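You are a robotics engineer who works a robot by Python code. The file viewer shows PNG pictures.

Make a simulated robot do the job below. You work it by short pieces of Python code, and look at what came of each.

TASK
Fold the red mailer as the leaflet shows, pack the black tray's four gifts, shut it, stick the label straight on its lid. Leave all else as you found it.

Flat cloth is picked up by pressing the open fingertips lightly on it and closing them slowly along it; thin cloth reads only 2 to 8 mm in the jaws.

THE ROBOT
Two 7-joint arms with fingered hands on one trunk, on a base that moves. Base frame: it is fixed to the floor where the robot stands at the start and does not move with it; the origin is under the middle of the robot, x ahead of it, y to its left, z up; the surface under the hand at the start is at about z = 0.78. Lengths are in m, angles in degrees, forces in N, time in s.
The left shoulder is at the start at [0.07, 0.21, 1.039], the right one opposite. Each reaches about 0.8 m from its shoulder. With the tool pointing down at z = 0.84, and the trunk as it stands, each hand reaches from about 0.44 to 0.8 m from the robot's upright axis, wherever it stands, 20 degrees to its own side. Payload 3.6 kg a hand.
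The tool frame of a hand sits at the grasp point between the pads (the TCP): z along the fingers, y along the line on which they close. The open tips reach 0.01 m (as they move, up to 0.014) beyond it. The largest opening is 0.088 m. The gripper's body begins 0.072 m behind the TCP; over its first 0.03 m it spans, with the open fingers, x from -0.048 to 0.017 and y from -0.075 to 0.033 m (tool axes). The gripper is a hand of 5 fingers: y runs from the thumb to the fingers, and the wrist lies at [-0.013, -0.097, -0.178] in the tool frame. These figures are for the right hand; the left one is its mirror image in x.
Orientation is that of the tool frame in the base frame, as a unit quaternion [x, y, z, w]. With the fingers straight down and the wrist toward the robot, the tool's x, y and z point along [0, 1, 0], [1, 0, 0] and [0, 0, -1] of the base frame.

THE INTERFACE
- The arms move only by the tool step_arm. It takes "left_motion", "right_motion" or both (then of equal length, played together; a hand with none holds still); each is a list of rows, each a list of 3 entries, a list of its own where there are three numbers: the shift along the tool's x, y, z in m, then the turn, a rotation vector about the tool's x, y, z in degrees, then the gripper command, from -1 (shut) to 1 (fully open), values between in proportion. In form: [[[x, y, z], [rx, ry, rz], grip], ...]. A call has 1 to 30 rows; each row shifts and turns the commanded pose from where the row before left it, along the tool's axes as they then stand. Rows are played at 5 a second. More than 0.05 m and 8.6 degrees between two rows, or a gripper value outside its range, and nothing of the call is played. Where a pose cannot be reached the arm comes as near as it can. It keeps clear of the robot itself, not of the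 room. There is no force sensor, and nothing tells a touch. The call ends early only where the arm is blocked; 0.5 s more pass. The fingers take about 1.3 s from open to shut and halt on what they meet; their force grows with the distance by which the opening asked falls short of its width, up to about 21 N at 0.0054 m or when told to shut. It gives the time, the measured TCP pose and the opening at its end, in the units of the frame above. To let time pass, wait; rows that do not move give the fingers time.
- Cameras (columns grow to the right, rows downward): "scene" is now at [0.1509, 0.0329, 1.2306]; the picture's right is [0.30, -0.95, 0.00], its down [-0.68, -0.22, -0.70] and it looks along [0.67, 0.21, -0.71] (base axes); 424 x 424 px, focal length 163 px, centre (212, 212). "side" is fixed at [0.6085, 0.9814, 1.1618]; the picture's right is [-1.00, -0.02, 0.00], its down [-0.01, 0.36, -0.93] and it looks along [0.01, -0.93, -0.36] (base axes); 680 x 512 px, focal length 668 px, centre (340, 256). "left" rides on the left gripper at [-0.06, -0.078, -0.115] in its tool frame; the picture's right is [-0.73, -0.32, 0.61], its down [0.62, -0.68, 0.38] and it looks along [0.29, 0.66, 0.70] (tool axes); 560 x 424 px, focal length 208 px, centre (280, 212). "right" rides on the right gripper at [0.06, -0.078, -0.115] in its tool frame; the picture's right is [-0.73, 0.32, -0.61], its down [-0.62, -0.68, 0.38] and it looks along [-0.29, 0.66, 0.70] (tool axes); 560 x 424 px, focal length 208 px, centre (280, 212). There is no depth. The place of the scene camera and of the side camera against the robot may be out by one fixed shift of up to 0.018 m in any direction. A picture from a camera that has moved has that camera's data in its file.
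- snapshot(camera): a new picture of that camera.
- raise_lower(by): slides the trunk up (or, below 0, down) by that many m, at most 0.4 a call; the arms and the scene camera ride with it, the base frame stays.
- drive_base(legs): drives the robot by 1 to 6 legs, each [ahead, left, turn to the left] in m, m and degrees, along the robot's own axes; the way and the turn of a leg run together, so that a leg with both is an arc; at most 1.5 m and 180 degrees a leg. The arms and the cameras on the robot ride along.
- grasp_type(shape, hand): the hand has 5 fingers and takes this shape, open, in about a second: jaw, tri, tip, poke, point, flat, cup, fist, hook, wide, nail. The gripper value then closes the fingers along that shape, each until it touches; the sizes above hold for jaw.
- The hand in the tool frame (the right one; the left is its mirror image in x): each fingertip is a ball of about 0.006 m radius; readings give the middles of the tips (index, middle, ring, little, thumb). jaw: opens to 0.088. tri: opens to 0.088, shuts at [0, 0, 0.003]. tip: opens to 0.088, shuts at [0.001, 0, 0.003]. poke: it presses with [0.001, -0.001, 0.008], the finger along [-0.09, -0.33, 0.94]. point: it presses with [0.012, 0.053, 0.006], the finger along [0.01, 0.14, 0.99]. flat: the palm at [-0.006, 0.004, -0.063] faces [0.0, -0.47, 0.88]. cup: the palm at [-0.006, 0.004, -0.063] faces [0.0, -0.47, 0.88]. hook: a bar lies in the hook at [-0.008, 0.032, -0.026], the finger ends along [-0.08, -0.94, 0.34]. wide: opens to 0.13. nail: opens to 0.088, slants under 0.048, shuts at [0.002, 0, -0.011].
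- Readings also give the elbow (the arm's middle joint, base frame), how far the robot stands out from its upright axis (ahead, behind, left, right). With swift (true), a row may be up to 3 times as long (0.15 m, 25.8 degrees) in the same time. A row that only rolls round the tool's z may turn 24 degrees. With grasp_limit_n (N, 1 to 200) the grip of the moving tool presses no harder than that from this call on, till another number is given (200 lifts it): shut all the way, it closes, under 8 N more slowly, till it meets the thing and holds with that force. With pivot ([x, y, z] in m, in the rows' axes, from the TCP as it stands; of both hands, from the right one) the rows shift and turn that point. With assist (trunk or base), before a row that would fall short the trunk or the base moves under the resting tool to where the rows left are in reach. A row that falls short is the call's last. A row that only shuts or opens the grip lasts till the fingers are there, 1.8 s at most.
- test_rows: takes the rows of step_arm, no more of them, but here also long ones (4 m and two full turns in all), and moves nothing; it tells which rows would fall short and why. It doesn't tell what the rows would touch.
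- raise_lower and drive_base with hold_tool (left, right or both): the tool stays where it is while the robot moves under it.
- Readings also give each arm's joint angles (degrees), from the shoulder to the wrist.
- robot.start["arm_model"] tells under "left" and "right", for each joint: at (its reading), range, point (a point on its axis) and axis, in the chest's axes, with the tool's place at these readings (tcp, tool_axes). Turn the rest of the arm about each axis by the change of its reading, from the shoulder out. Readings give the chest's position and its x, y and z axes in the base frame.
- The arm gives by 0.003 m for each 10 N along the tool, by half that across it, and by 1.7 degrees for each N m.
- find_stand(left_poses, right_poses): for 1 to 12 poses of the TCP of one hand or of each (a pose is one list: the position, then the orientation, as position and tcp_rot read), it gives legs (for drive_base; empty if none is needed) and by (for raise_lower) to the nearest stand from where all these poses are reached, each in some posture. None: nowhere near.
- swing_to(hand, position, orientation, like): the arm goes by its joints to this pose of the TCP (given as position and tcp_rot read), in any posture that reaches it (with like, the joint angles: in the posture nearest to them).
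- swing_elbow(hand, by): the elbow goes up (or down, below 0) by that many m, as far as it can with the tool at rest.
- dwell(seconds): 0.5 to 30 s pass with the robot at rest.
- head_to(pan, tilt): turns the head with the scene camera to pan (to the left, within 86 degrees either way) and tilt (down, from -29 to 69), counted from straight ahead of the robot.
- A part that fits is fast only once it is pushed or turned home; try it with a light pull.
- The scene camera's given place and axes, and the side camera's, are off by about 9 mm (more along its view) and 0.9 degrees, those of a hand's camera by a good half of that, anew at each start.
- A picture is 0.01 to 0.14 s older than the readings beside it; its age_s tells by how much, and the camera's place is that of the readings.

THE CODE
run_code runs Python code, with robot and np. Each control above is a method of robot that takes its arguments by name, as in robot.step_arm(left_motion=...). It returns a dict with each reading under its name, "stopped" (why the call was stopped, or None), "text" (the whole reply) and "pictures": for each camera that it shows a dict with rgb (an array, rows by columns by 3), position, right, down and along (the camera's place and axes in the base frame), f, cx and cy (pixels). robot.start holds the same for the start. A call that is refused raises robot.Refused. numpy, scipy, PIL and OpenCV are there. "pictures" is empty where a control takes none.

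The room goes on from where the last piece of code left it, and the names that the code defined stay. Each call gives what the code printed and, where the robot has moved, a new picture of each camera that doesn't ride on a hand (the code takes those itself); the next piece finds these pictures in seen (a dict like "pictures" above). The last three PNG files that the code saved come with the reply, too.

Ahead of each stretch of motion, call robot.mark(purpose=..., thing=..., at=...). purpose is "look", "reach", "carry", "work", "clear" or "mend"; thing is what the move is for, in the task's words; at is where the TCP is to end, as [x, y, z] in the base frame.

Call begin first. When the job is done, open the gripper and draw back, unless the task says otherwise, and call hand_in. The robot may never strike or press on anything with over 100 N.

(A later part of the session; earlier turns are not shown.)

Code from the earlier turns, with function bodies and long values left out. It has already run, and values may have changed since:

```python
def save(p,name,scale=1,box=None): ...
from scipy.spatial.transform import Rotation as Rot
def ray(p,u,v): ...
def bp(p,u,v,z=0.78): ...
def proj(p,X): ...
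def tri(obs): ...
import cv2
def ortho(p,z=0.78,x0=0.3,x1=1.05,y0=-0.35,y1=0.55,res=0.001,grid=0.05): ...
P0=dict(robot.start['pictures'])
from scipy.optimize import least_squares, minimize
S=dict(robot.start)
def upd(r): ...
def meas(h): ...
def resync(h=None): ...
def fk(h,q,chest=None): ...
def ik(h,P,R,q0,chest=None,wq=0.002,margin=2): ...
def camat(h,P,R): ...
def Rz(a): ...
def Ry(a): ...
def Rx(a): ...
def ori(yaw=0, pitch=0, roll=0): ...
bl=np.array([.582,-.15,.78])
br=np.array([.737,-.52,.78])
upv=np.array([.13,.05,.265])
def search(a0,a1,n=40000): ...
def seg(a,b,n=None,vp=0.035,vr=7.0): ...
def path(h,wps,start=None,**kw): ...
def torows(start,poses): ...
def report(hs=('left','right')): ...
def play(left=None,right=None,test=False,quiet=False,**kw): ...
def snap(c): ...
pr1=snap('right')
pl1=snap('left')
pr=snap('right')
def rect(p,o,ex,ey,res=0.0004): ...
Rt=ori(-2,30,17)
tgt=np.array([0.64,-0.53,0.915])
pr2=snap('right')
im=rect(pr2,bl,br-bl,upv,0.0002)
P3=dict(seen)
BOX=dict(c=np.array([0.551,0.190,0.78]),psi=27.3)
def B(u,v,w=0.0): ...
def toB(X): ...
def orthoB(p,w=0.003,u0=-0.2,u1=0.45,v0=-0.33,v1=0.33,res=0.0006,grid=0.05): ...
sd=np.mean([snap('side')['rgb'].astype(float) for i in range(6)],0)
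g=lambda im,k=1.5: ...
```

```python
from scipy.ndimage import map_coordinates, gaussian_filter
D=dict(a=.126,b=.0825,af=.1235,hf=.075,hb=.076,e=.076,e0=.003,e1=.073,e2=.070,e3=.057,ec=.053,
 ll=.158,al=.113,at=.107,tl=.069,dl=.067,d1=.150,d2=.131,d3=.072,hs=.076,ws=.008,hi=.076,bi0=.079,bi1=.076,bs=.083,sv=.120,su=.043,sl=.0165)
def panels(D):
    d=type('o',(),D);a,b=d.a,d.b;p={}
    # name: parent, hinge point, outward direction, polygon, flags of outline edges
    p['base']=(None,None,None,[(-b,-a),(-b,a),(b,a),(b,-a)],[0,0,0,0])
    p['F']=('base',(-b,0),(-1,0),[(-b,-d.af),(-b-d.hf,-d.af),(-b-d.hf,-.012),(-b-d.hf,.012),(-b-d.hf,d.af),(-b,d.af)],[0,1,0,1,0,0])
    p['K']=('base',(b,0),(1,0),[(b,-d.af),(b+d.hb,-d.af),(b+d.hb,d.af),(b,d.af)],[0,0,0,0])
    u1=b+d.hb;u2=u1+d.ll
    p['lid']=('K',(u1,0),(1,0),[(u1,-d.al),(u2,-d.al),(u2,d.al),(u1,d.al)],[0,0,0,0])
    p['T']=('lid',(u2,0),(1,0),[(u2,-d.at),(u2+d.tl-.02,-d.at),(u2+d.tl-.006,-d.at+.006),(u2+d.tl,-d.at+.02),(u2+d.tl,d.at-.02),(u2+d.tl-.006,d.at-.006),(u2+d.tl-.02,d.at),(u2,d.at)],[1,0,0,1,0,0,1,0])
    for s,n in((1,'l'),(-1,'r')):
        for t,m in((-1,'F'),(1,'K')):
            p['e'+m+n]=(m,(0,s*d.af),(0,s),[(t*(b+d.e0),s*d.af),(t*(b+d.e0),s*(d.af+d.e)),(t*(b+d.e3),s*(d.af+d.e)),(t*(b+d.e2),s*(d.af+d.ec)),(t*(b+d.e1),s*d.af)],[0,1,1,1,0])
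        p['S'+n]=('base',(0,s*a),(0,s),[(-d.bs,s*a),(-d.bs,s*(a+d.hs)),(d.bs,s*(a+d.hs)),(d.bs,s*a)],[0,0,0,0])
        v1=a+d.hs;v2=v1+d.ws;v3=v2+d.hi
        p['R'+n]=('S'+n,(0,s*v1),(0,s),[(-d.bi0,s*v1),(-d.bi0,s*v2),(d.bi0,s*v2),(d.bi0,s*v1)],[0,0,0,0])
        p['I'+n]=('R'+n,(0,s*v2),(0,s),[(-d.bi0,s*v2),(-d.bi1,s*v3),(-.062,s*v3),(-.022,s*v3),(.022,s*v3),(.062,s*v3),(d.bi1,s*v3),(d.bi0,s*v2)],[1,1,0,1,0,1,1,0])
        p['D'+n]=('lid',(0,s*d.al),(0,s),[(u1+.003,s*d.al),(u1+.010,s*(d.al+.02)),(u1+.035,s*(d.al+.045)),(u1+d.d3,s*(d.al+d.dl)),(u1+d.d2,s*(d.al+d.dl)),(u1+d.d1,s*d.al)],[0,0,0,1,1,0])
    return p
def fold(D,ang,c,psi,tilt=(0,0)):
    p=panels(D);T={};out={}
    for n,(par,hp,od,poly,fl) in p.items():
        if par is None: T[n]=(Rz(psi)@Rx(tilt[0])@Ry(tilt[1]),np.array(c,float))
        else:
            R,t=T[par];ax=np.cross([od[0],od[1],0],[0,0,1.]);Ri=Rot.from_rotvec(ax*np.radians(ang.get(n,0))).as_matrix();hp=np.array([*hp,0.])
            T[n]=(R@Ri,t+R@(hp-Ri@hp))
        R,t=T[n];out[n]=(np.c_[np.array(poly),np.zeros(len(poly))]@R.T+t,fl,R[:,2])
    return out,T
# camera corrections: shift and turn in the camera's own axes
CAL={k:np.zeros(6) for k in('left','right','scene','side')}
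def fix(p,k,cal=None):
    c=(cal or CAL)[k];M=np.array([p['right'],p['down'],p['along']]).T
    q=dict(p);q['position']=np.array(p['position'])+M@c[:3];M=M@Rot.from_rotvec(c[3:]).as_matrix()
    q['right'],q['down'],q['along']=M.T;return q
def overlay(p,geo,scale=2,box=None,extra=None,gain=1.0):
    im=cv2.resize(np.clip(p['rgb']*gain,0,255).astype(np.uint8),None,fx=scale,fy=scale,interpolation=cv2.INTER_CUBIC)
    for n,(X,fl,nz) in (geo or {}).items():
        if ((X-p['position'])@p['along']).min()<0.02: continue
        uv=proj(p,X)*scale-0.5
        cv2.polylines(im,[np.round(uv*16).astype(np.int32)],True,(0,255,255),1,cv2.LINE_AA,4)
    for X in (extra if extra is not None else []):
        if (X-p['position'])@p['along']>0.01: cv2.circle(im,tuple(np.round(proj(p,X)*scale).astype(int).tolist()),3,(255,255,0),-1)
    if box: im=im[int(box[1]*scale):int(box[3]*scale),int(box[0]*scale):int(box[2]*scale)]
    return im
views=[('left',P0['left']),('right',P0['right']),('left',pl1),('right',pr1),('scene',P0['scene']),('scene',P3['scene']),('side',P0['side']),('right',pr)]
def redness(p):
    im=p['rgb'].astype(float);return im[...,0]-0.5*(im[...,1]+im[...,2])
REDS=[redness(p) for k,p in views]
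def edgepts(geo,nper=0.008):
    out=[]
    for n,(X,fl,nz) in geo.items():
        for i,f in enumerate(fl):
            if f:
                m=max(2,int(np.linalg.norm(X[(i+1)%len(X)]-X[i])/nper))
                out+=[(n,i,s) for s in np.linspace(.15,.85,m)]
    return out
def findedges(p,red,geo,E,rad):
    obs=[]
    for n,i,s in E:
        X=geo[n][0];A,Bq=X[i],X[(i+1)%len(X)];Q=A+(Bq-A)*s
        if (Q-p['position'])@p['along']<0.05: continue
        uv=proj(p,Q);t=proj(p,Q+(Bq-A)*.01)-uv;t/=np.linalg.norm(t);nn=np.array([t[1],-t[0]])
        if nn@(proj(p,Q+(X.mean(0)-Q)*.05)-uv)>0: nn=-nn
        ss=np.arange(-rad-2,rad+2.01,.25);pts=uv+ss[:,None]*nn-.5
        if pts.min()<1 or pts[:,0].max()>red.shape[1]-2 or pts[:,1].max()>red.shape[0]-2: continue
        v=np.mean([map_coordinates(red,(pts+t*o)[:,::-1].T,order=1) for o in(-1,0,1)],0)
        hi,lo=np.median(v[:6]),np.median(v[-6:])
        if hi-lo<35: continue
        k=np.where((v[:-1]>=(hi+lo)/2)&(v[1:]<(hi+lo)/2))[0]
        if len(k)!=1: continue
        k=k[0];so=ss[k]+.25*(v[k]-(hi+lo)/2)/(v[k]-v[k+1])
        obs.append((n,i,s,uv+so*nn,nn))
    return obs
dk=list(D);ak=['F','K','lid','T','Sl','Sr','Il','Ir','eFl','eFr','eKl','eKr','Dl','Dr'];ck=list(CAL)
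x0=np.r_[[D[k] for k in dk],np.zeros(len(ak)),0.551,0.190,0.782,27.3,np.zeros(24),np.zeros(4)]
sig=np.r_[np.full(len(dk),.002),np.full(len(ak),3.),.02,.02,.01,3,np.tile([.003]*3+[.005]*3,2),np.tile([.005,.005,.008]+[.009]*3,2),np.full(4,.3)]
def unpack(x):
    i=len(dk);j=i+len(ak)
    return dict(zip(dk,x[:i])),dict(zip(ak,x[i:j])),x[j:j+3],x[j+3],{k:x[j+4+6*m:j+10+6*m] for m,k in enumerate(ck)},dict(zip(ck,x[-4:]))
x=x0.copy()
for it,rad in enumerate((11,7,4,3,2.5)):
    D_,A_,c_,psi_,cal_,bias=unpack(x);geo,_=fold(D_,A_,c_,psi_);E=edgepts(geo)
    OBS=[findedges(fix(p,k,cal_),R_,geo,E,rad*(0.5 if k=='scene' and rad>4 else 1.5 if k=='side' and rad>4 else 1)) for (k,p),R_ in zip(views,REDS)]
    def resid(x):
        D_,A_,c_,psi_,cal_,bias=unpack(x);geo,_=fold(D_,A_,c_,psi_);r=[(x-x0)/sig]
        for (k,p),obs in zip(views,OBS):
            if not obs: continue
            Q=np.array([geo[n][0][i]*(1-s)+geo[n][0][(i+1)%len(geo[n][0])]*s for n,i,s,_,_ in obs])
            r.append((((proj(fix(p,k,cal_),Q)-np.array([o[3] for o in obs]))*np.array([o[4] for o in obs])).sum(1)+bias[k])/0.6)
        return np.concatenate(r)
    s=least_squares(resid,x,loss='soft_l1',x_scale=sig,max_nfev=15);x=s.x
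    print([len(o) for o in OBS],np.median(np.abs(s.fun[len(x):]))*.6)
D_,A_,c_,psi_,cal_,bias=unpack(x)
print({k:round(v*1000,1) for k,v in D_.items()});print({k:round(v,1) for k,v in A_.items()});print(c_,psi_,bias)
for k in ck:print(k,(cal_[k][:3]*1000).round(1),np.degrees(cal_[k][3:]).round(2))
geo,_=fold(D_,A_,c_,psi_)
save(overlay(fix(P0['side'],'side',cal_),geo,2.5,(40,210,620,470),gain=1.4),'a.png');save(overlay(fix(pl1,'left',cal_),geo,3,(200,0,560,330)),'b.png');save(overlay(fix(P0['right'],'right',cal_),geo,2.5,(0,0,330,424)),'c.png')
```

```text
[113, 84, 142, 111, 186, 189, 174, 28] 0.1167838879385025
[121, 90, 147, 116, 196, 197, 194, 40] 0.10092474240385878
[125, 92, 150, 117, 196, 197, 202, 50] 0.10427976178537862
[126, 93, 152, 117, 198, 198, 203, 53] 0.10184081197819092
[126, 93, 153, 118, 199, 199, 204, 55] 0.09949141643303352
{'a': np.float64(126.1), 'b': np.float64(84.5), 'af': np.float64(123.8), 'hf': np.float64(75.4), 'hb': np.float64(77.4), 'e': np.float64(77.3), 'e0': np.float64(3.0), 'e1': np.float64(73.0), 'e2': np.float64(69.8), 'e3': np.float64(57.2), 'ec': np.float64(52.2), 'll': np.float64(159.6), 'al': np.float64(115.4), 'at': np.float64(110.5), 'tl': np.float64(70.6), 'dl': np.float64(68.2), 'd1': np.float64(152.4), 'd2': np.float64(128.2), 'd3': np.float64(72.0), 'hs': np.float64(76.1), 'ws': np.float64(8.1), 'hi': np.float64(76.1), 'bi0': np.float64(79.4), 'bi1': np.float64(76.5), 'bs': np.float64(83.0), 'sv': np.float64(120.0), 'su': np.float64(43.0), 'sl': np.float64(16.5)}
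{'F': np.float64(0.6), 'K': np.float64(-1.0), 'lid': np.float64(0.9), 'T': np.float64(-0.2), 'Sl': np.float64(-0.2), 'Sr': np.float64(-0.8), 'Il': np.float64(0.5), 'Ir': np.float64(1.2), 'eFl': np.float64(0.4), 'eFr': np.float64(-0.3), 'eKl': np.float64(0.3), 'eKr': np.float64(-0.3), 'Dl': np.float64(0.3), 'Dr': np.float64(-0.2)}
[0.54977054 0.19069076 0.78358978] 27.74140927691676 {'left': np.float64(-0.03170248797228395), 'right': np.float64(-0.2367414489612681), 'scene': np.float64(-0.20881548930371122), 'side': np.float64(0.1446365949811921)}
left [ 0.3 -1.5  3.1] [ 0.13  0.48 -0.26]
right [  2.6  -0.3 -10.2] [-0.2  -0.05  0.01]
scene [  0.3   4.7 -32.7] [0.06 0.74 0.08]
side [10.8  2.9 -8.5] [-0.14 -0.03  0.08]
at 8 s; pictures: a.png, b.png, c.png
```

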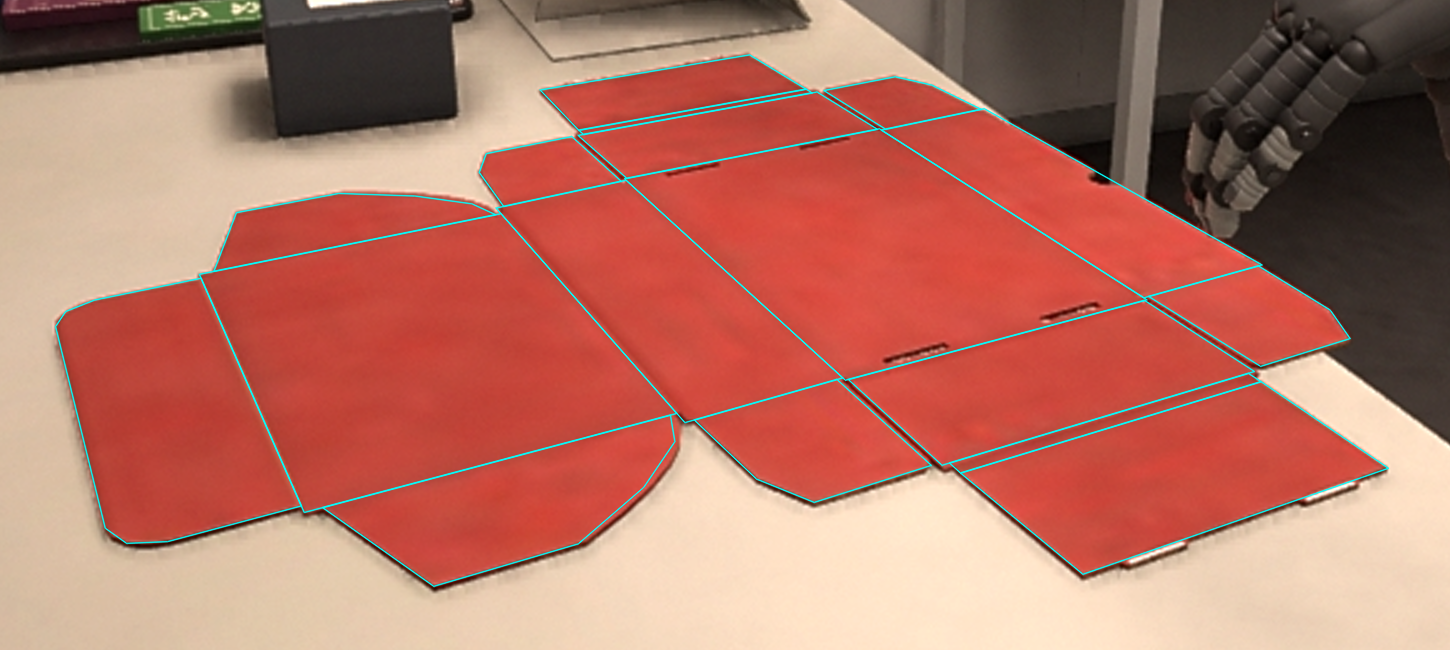

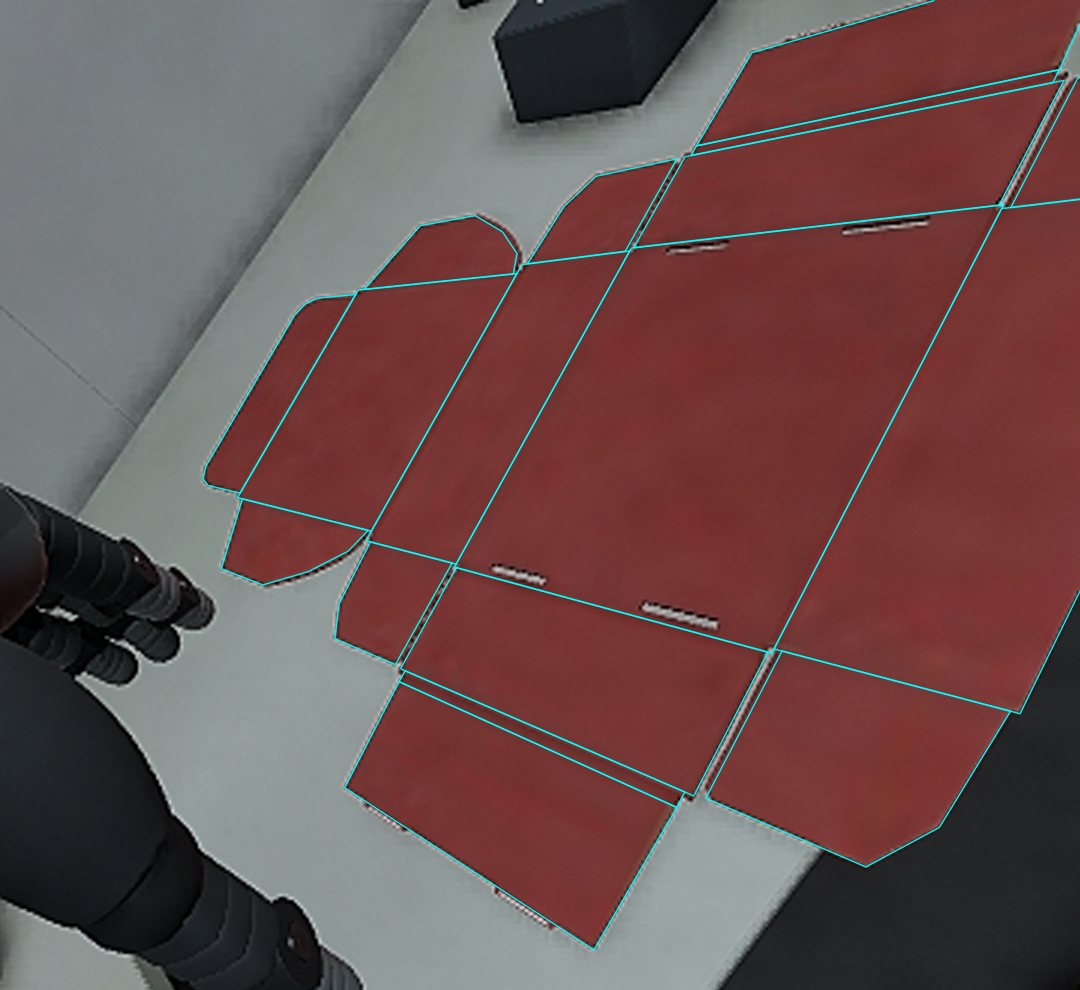

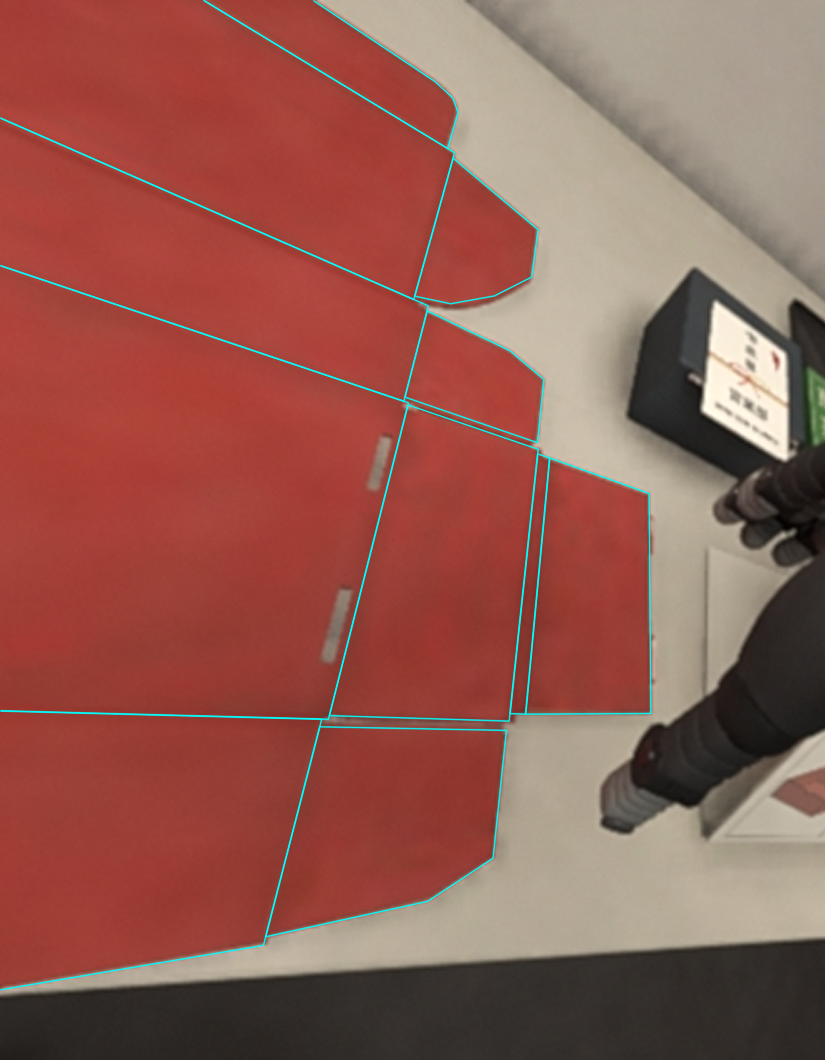

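```python
D.update({k:float(v) for k,v in D_.items()});CAL.update(cal_);BOX['c']=c_-[0,0,0.0];BOX['psi']=psi_
def avg(c,n=6):
    ps=[snap(c) for i in range(n)];p=dict(ps[0]);p['rgb']=np.mean([q['rgb'].astype(float) for q in ps],0).astype(np.uint8);return p
gam=lambda im,g=0.6:(255*(im/255.)**g).astype(np.uint8)
sd=avg('side');al=avg('left');ar=avg('right')
def tips(h):
    p,R=meas(h);return np.array(S[h+'_fingertips'])@R.T+p
save(gam(overlay(fix(sd,'side'),None,7,(510,10,680,190),extra=tips('left'))),'a.png')
save(gam(overlay(fix(al,'left'),None,7,(170,150,350,360),extra=tips('left'))),'b.png')
save(gam(overlay(fix(sd,'side'),None,8,(295,30,450,140),extra=tips('right'))),'c.png')
```

```text
at 8 s; pictures: a.png, b.png, c.png
```

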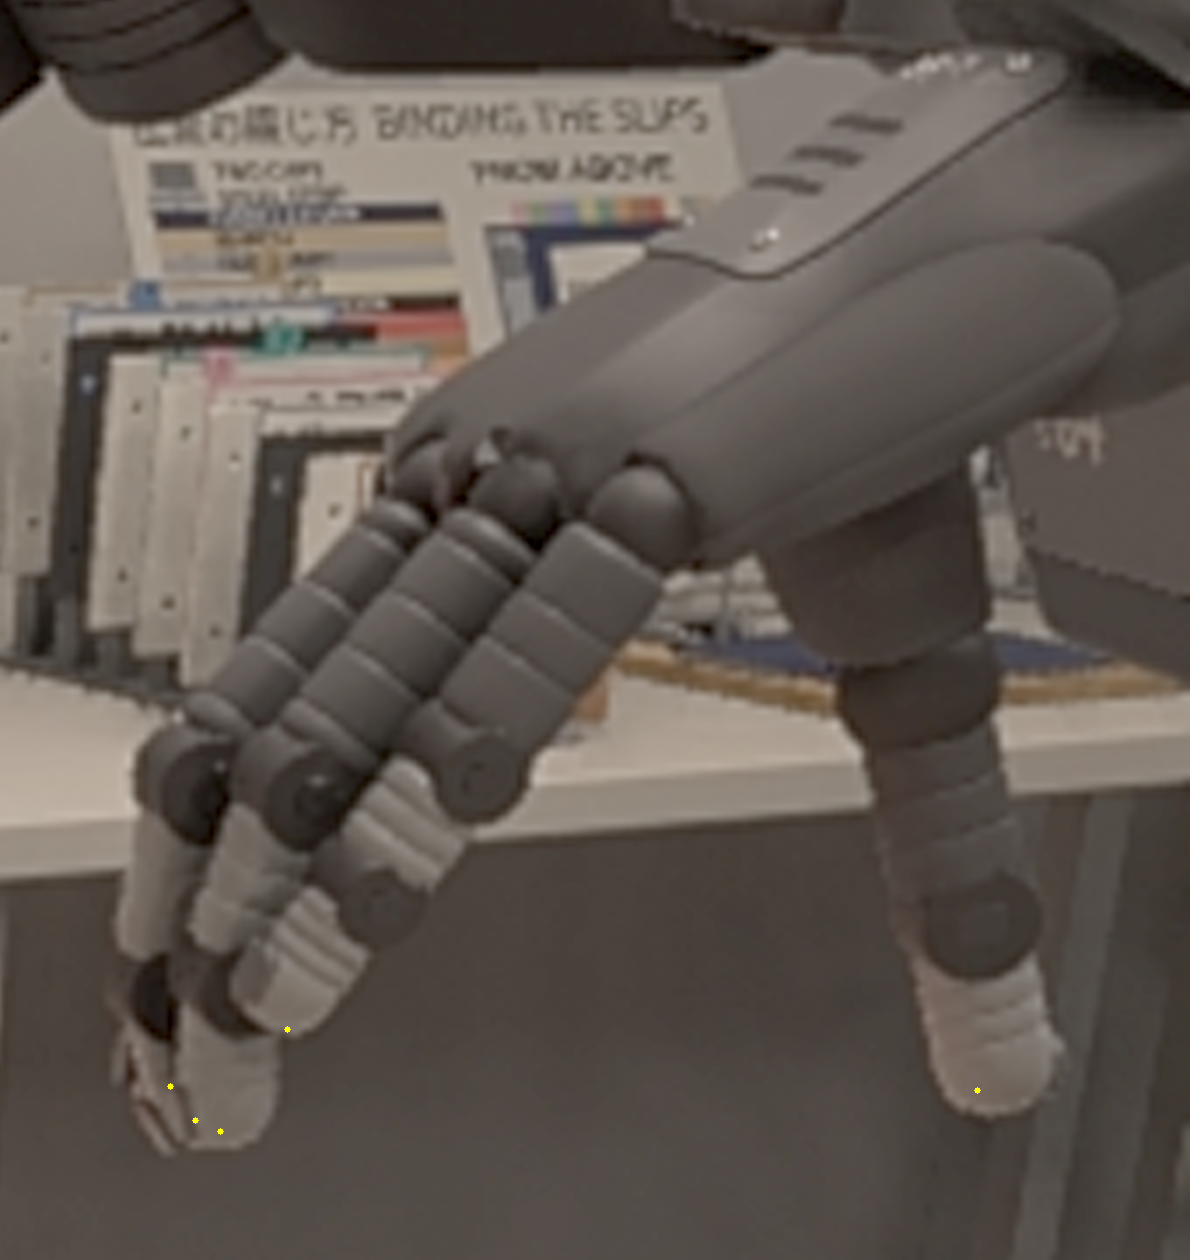

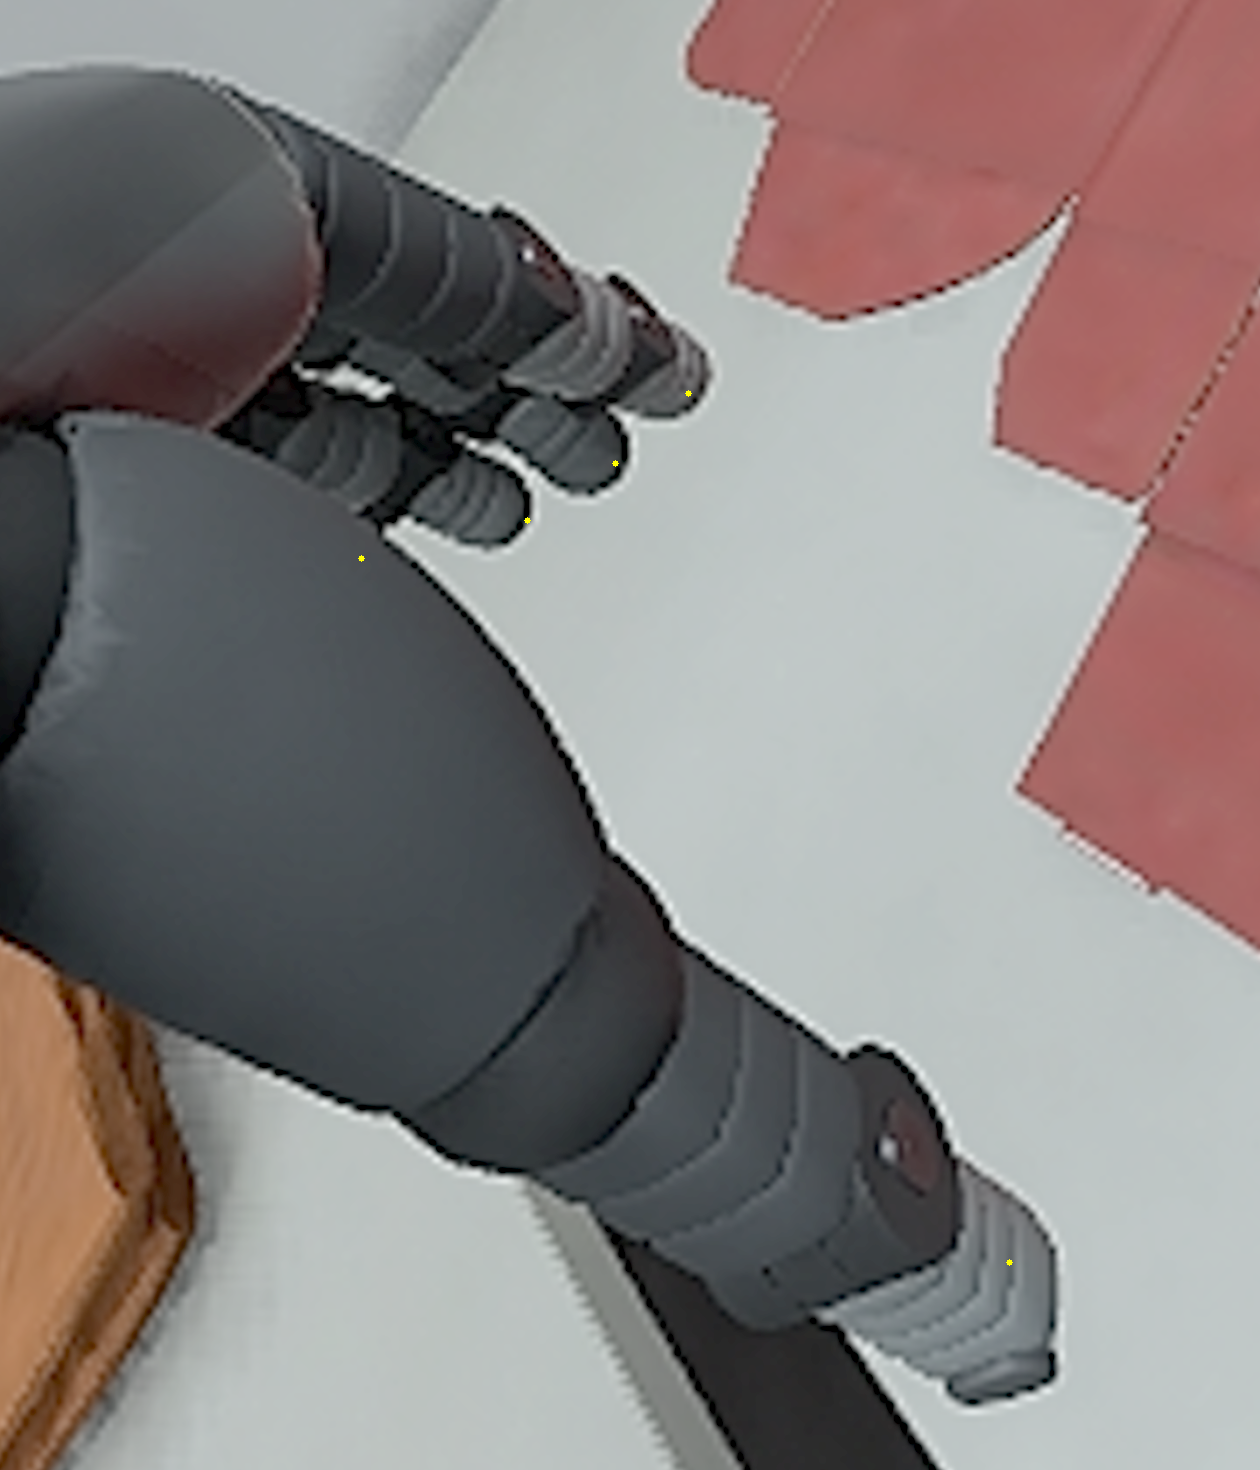

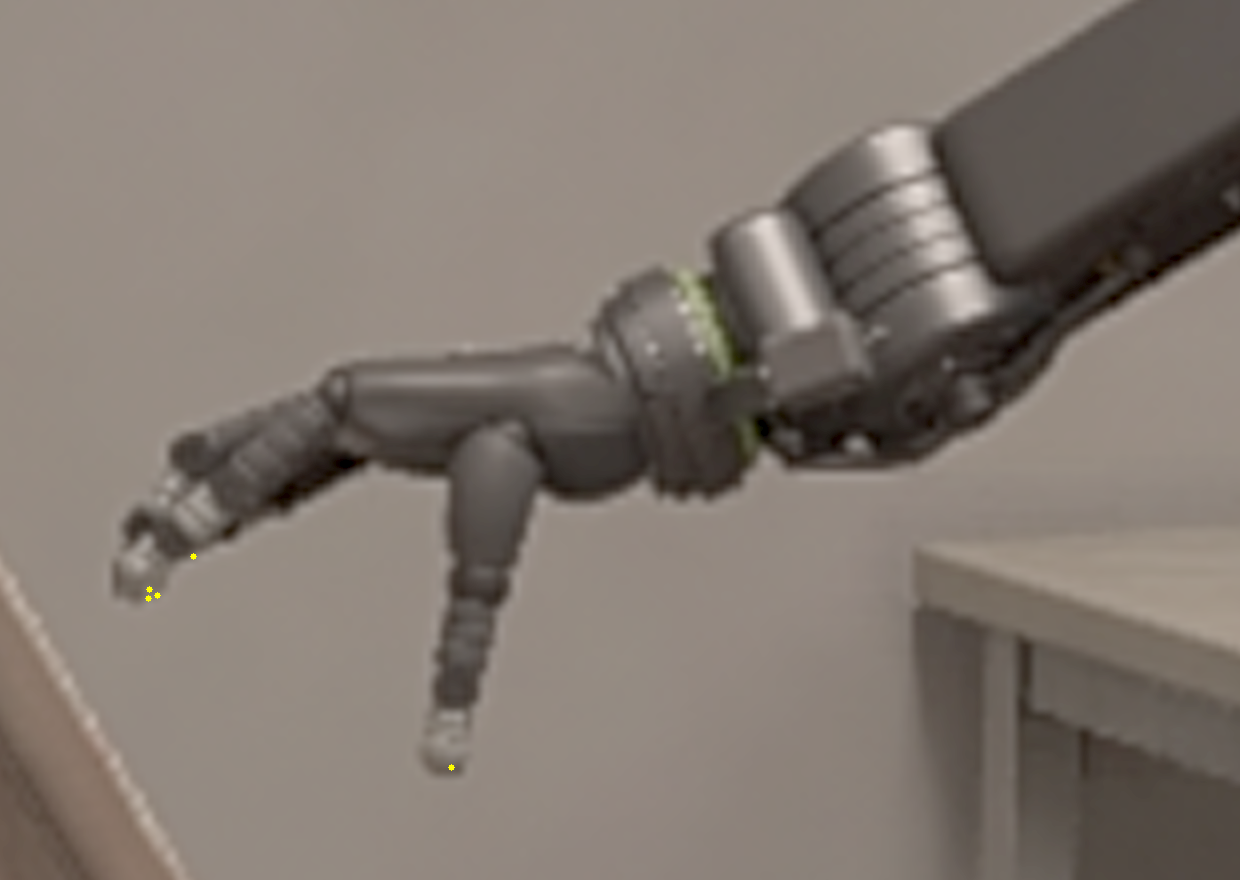

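```python
sc=fix(avg('scene'),'scene');sdf=fix(sd,'side')
save(gam(overlay(sc,None,7,(235,155,424,290)),.8),'a.png')
save(ortho(sc,0.781,0.0,1.5,-0.9,0.9,0.0015,0.1),'b.png')
save(gam(ortho(sdf,0.79,0.6,1.3,-0.75,0.15,0.0008,0.05),.7),'c.png')
s0=fix(P0['scene'],'scene')
for n,uv in dict(legL2=(125,317),legL=(149,305),legR=(323,295)).items():print(n,bp(s0,*uv,0.0).round(3),toB(bp(s0,*uv,0.0)).round(3))
for z in(.15,.3):print([bp(s0,*uv,z).round(3) for uv in((186,341),(248,361),(177,348),(265,385))])
```

```text
legL2 [ 0.216  0.638 -0.   ] [-0.087  0.552 -0.784]
legL [0.324 0.528 0.   ] [-0.043  0.403 -0.784]
legR [ 0.752 -0.632  0.   ] [-0.203 -0.822 -0.784]
[array([0.208, 0.185, 0.15 ]), array([ 0.226, -0.142,  0.15 ]), array([0.168, 0.218, 0.15 ]), array([ 0.167, -0.23 ,  0.15 ])]
[array([0.197, 0.163, 0.3  ]), array([ 0.213, -0.12 ,  0.3  ]), array([0.162, 0.191, 0.3  ]), array([ 0.162, -0.195,  0.3  ])]
at 8 s; pictures: a.png, b.png, c.png
```

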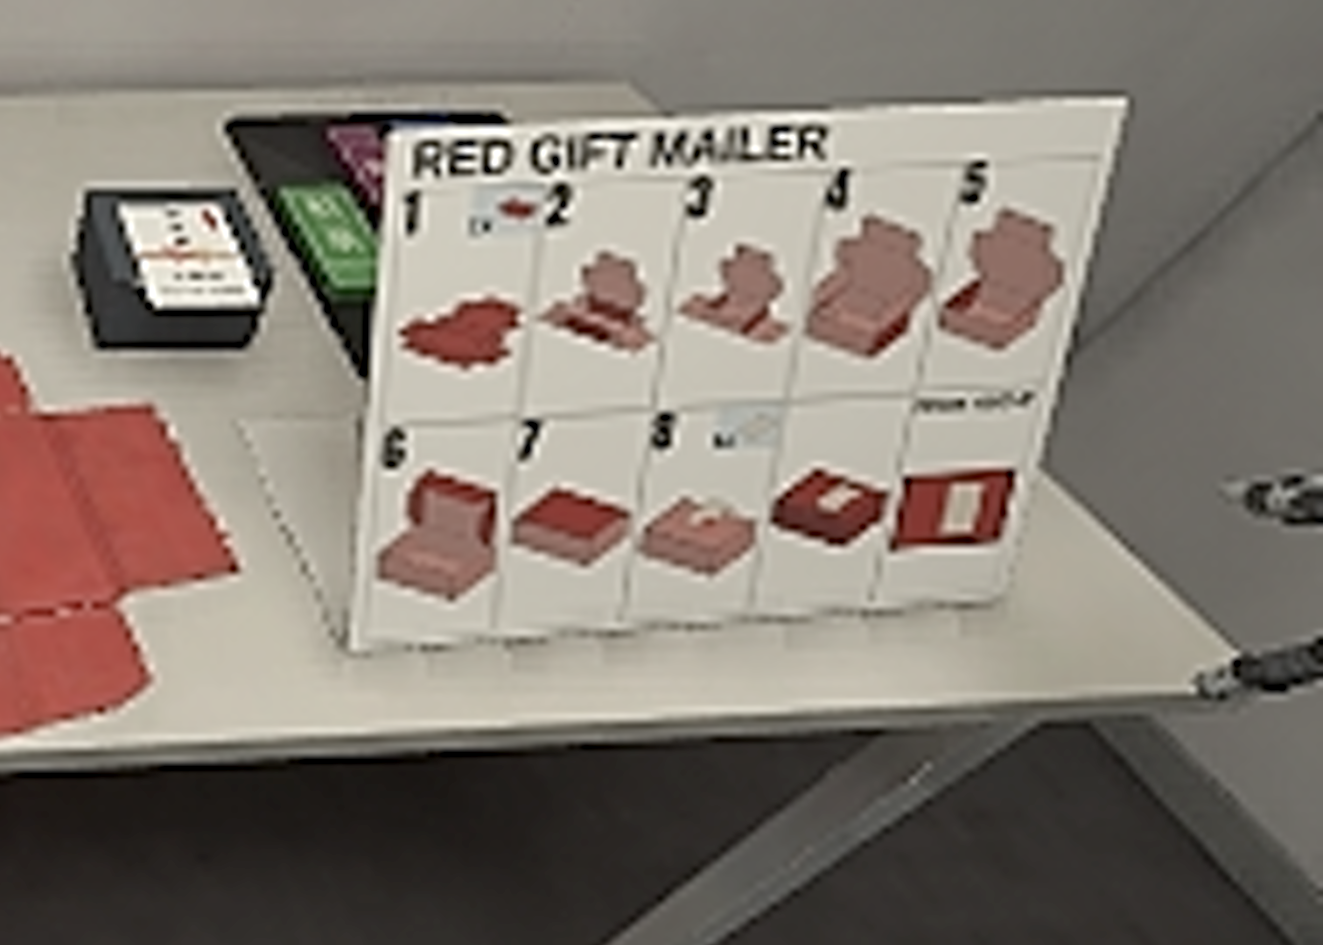

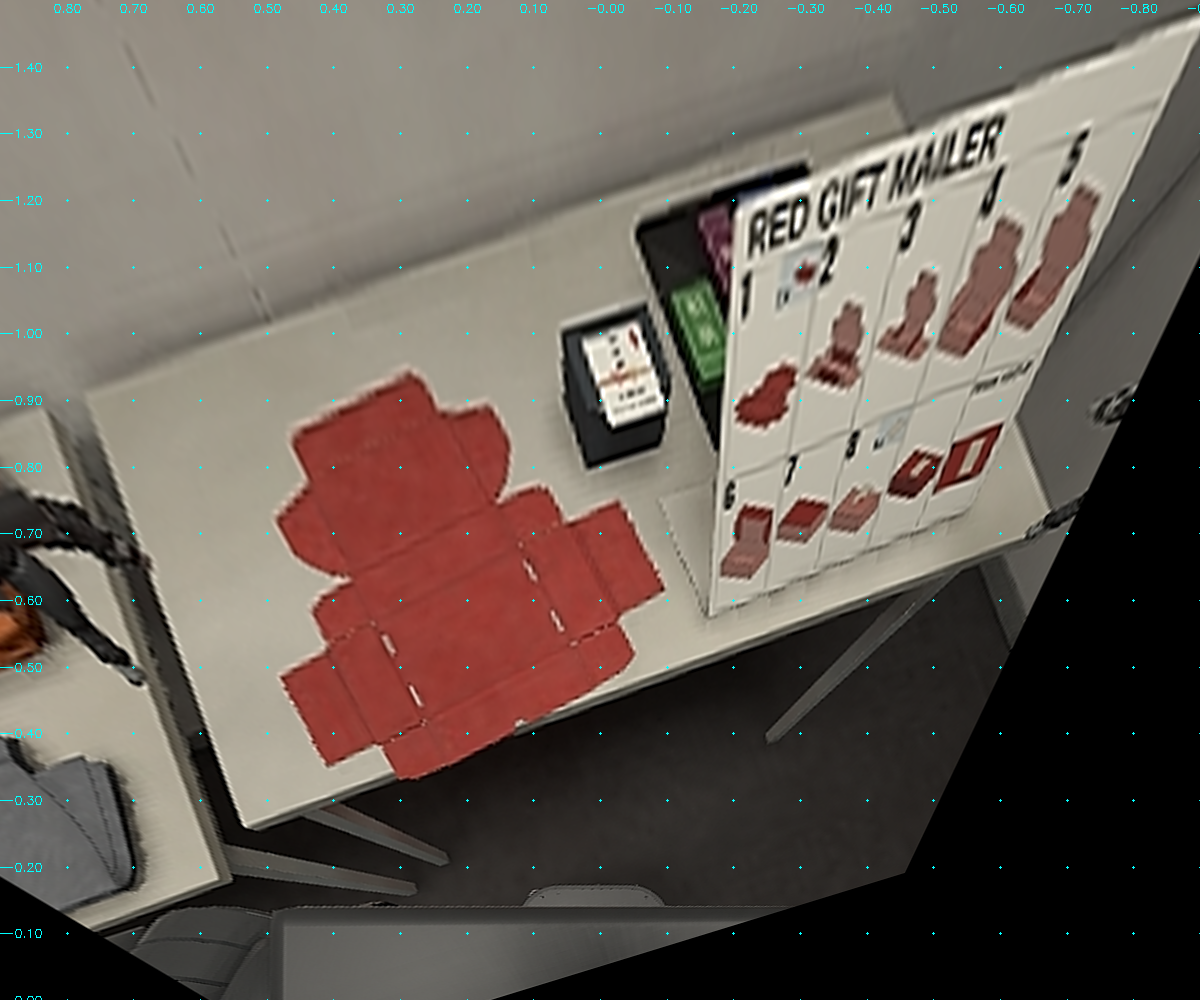

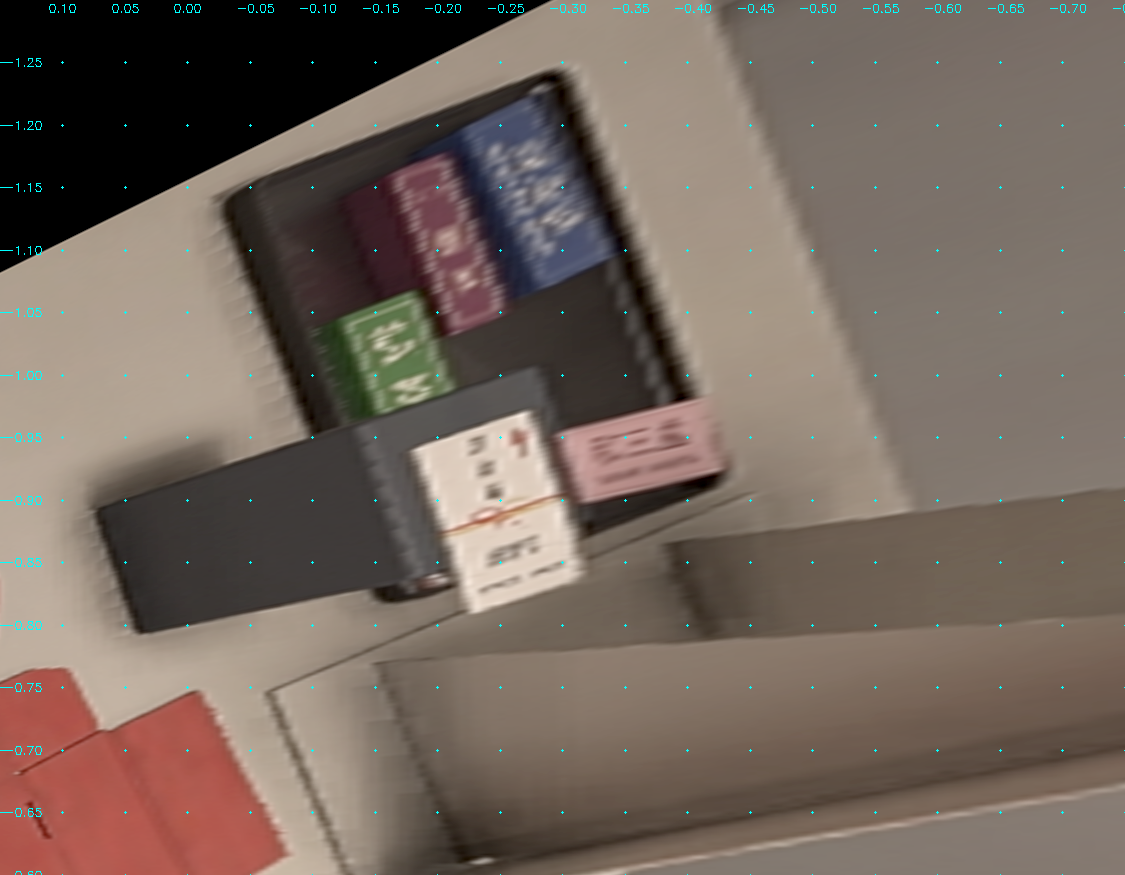

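```python
def ontool(p,h,u,v,x,pose=None):
    P,R=pose or meas(h);o,d=ray(p,u,v);o=R.T@(o-P);d=R.T@d;return (o+d*(x-o[0])/d[0]).round(4)
sd2=dict(sdf);sd2['position']=sdf['position']-[0,0,.003]
for n,(u,v,x) in dict(lM=(640,505,.037),lP=(478,775,.044),lD=(380,905,.043),lT=(295,985,.037),rM=(515,495,.023),rP=(315,795,.03),rD=(235,995,.029),rT=(228,1100,.023),mM=(425,475,.009),mP=(190,785,.016),mD=(150,995,.015),tI=(980,920,.008),tM=(920,690,0),tT=(990,1065,0),palmlow=(1050,420,.04),back=(850,140,.015),back2=(500,350,.015),thb=(870,560,-.005)).items():
    print(n,ontool(sd2,'left',510+u/7,10+v/7,x))
print()
for n,(u,v,x) in dict(ringtop=(660,270,-.013),ringbot=(700,497,-.013),j7top=(760,212,-.013),j6top=(900,125,-.013),j6bot=(870,465,-.013),heel=(590,498,-.013),thbase=(495,440,0.005),thM=(478,585,0),mcp=(340,390,.005),cam=(810,365,.06),j6=(940,400,.03)).items():
    print(n,ontool(sd2,'right',295+u/8,30+v/8,x))
p,R,pts=fk('right',S['right_joint angles']);print(((pts-p)@R).round(3))
```

```text
lM [ 0.037   0.0155 -0.0712]
lP [ 0.044   0.0321 -0.0425]
lD [ 0.043   0.041  -0.0276]
lT [ 0.037   0.0478 -0.0171]
rM [ 0.023   0.0248 -0.0707]
rP [ 0.03    0.0458 -0.0378]
rD [ 0.029   0.0523 -0.0142]
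rT [ 0.023   0.05   -0.0001]
mM [ 0.009   0.0308 -0.0714]
mP [ 0.016   0.0565 -0.0365]
mD [ 0.015   0.0584 -0.0111]
tI [ 0.008  -0.0428 -0.0187]
tM [ 0.     -0.0346 -0.045 ]
tT [ 0.     -0.0505  0.0011]
palmlow [ 0.04   -0.0271 -0.0806]
back [ 0.015  -0.0106 -0.1088]
back2 [ 0.015   0.0258 -0.086 ]
thb [-0.005  -0.0283 -0.0597]

ringtop [-0.013  -0.0296 -0.1467]
ringbot [-0.013  -0.072  -0.0984]
j7top [-0.013  -0.0456 -0.1747]
j6top [-0.013  -0.0671 -0.215 ]
j6bot [-0.013  -0.1087 -0.1303]
heel [-0.013  -0.0453 -0.0824]
thbase [ 0.005  -0.0159 -0.08  ]
thM [ 0.     -0.0319 -0.0439]
mcp [ 0.005   0.0287 -0.0699]
cam [ 0.06   -0.085  -0.1319]
j6 [ 0.03   -0.1184 -0.1474]
[[ 0.425 -0.439 -0.397]
 [ 0.36  -0.427 -0.414]
 [ 0.284 -0.376 -0.417]
 [ 0.109 -0.25  -0.396]
 [ 0.055 -0.194 -0.337]
 [-0.013 -0.097 -0.178]
 [-0.013 -0.064 -0.134]]
at 8 s; pictures: none, as the robot has not moved
```

```python
BOX['c']=np.array([c_[0],c_[1],0.781])
def oriB(yaw=0,pitch=0,roll=0): return Rz(BOX['psi'])@ori(yaw,pitch,roll)
def mir(h,v): v=np.array(v,float);return v*[-1,1,1] if h=='left' else v
def at(h,X,R,pt): return np.array(X)-R@mir(h,pt)   # TCP so that the tool point pt (right-hand figures) is at X
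THUMB=np.array([0,-.05,.001]);MID=np.array([-.009,.05,.003]);IDX=np.array([.005,.049,.002])
def chest_for(xy,hd,z): return (np.array([xy[0],xy[1],z]),Rz(hd))
def wallpt(th,r,rho=.009):  # distance outward from the crease, height, of a ball behind a wall raised by th
    t=np.radians(th);return r*np.cos(t)+rho*np.sin(t), r*np.sin(t)-rho*np.cos(t)
QN={'left':np.array([30,50,40,90,110,-30,90.]),'right':np.array([60,50,-80,90,-120,30,-110.])}
def best_ik(h,P,R,ch,seeds):
    out=[]
    for q0 in seeds:
        q,e1,e2=ik(h,P,R,np.array(q0,float),ch,wq=0.01,margin=5);out.append((e1+2*e2,q))
        if out[-1][0]<.3: break
    return min(out,key=lambda t:t[0])
def keyposes():
    K={}
    for th,pi in((0,70),(60,55),(120,35)):
        o,w=wallpt(th,.066);R=oriB(-35,pi);K['F%d'%th]=('left',at('left',B(-D['b']-o,.10,w),R,THUMB),R)
    for th,pi in((0,0),(60,35),(115,60)):
        o,w=wallpt(th,.22,.005);R=oriB(0,pi);K['K%d'%th]=('left',at('left',B(D['b']+o,.13,w),R,[.005,.025,-.008]),R)
    R=oriB(-75,10);K['S0']=('left',B(0,.27,.005),R)
    R=oriB(-80,30);K['S1']=('left',B(0,.09,.16),R)
    R=oriB(-90,0);K['S2']=('left',B(0,.12,.03),R)
    R=oriB(55,0);K['hold']=('right',B(0,-.03,.009),R)
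    return K
K=keyposes()
for (u0,v0,hd,z) in((-.50,.03,10,1.16),(-.48,.05,15,1.16),(-.48,.0,27.7,1.16),(-.46,.05,20,1.12),(-.48,.08,5,1.12)):
    ch=chest_for(B(u0,v0),hd,z);print('stand',u0,v0,hd,z,B(u0,v0).round(3))
    for n,(h,P,R) in K.items():
        e,q=best_ik(h,P,R,ch,[S[h+'_joint angles'],QN[h],QN[h]*[1.5,1,1.5,1,1,-1,1]]);print('  ',n,round(e,1),q.round(),toB(fk(h,q,ch)[2][3]).round(2))
```

```text
stand -0.5 0.03 10 1.16 [ 0.093 -0.015  0.781]
   F0 0.0 [-42.  26. -14. 113.  19.  41.  -9.] [-0.49  0.38  0.15]
   F60 0.0 [-43.  23.  -3. 134.  33.   4. -19.] [-0.5   0.38  0.15]
   F120 0.0 [-21.  22.   0. 135.  24. -39.  -2.] [-0.41  0.34  0.1 ]
   K0 0.0 [ 60.  18. -40.  23.  31. -42.  22.] [-0.09  0.2   0.25]
   K60 0.0 [ 19.  19.  -5. 108.  -9. -60.  29.] [-0.23  0.27  0.11]
   K115 1.8 [-25. -18.   6. 139. -12. -13.  -2.] [-0.49  0.15  0.1 ]
   S0 0.0 [ -9.  44.  16.  93.  88. -76. -70.] [-0.31  0.42  0.16]
   S1 0.0 [  7.  37.   7. 114.  91. -72. -46.] [-0.26  0.37  0.14]
   S2 0.0 [ 16.  47. -20. 102.  78. -75. -51.] [-0.22  0.39  0.18]
   hold 6.1 [  93.    2. -134.   81.  -90.   10. -167.] [-0.2  -0.28  0.38]
stand -0.48 0.05 15 1.16 [0.102 0.012 0.781]
   F0 0.0 [-38.  25. -21. 113.  17.  39. -11.] [-0.49  0.39  0.14]
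   F60 0.0 [-39.  21. -12. 134.  31.   0. -23.] [-0.5   0.37  0.14]
   F120 0.0 [-17.  17.  -9. 134.  18. -42.  -4.] [-0.41  0.33  0.09]
   K0 0.0 [ 61.  11. -44.  22.  27. -43.  26.] [-0.09  0.21  0.25]
   K60 0.0 [ 23.  18. -17. 108. -13. -62.  35.] [-0.21  0.3   0.12]
   K115 0.0 [-27. -18.  -5. 138. -29. -13.   9.] [-0.49  0.17  0.11]
   S0 0.0 [ -4.  41.   8.  98.  84. -76. -66.] [-0.31  0.44  0.15]
   S1 0.0 [ 12.  31.  -2. 115.  85. -74. -43.] [-0.25  0.37  0.13]
   S2 0.0 [ 23.  41. -29. 103.  74. -76. -47.] [-0.21  0.4   0.17]
   hold 0.1 [  99.    9. -142.   91. -114.    4. -140.] [-0.17 -0.27  0.41]
stand -0.48 0.0 27.7 1.16 [ 0.125 -0.033  0.781]
   F0 0.0 [-28.  33. -27. 110.  14.  37.  -1.] [-0.51  0.36  0.13]
   F60 0.0 [-32.   8.  -4. 131.  84. -27. -77.] [-0.55  0.25  0.11]
   F120 0.0 [  1.  37. -30. 128.  17. -35.  18.] [-0.38  0.38  0.13]
   K0 33.7 [ 64.  -2. -42.  11.  25. -29.  19.] [-0.13  0.18  0.26]
   K60 0.0 [ 27.   4. -14.  98.  -9. -54.  18.] [-0.25  0.22  0.12]
   K115 0.0 [-21. -16.  -6. 134.   6. -17. -23.] [-0.49  0.12  0.09]
   S0 0.0 [ 18.  43. -16.  84.  89. -76. -72.] [-0.31  0.41  0.17]
   S1 0.0 [ 27.  33. -20. 104.  94. -71. -50.] [-0.27  0.37  0.16]
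   S2 0.0 [ 38.  36. -44.  92.  80. -76. -55.] [-0.24  0.37  0.19]
   hold 0.0 [  96.   23. -136.  101. -142.   17. -115.] [-0.12 -0.31  0.39]
stand -0.46 0.05 20 1.12 [0.119 0.021 0.781]
   F0 0.0 [-39.  27. -24. 122.  17.  32. -13.] [-0.5   0.4   0.11]
   F60 11.4 [-37.  23. -16. 139.  11.  -1.  -3.] [-0.5   0.38  0.09]
   F120 5.8 [ -1.  40. -30. 139.   3. -45.  33.] [-0.32  0.43  0.09]
   K0 0.0 [ 60.  12. -47.  39.  26. -54.  32.] [-0.09  0.25  0.2 ]
   K60 0.0 [ 27.  10. -17. 111. -13. -68.  27.] [-0.2   0.27  0.08]
   K115 18.1 [-27. -18. -15. 139. -51. -13.  25.] [-0.48  0.16  0.07]
   S0 0.0 [  1.  45.   1. 104.  86. -76. -59.] [-0.3   0.46  0.12]
   S1 0.0 [ 23.  42. -18. 119.  91. -63. -35.] [-0.22  0.43  0.14]
   S2 0.0 [ 33.  42. -39. 107.  78. -76. -40.] [-0.19  0.42  0.15]
   hold 0.0 [ 106.   19. -141.  105. -136.   10. -117.] [-0.15 -0.29  0.4 ]
stand -0.48 0.08 5 1.12 [0.088 0.038 0.781]
   F0 0.0 [ -50.  -18.    9.  123.  133.  -46. -139.] [-0.56  0.24  0.13]
   F60 18.6 [-46.  14.  -7. 139.  20.   7. -15.] [-0.49  0.39  0.11]
   F120 28.0 [-21.  34.  -7. 139.   4. -33.  27.] [-0.33  0.43  0.09]
   K0 0.0 [ 50.  30. -40.  55.  26. -60.  38.] [-0.07  0.29  0.18]
   K60 0.0 [ 22.  29. -13. 117. -11. -74.  41.] [-0.16  0.33  0.1 ]
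   K115 29.8 [ -29.  -18.   -7.  139.   84.   18. -109.] [-0.48  0.2   0.07]
   S0 0.0 [-24.  47.  24. 110.  90. -69. -58.] [-0.3   0.48  0.15]
   S1 0.0 [  4.  42.   8. 125.  88. -67. -32.] [-0.21  0.42  0.12]
   S2 0.0 [ 13.  49. -16. 114.  76. -76. -37.] [-0.18  0.43  0.15]
   hold 11.4 [ 101.    5. -135.   90.  -90.    9. -167.] [-0.22 -0.26  0.38]
at 8 s; pictures: none, as the robot has not moved
```

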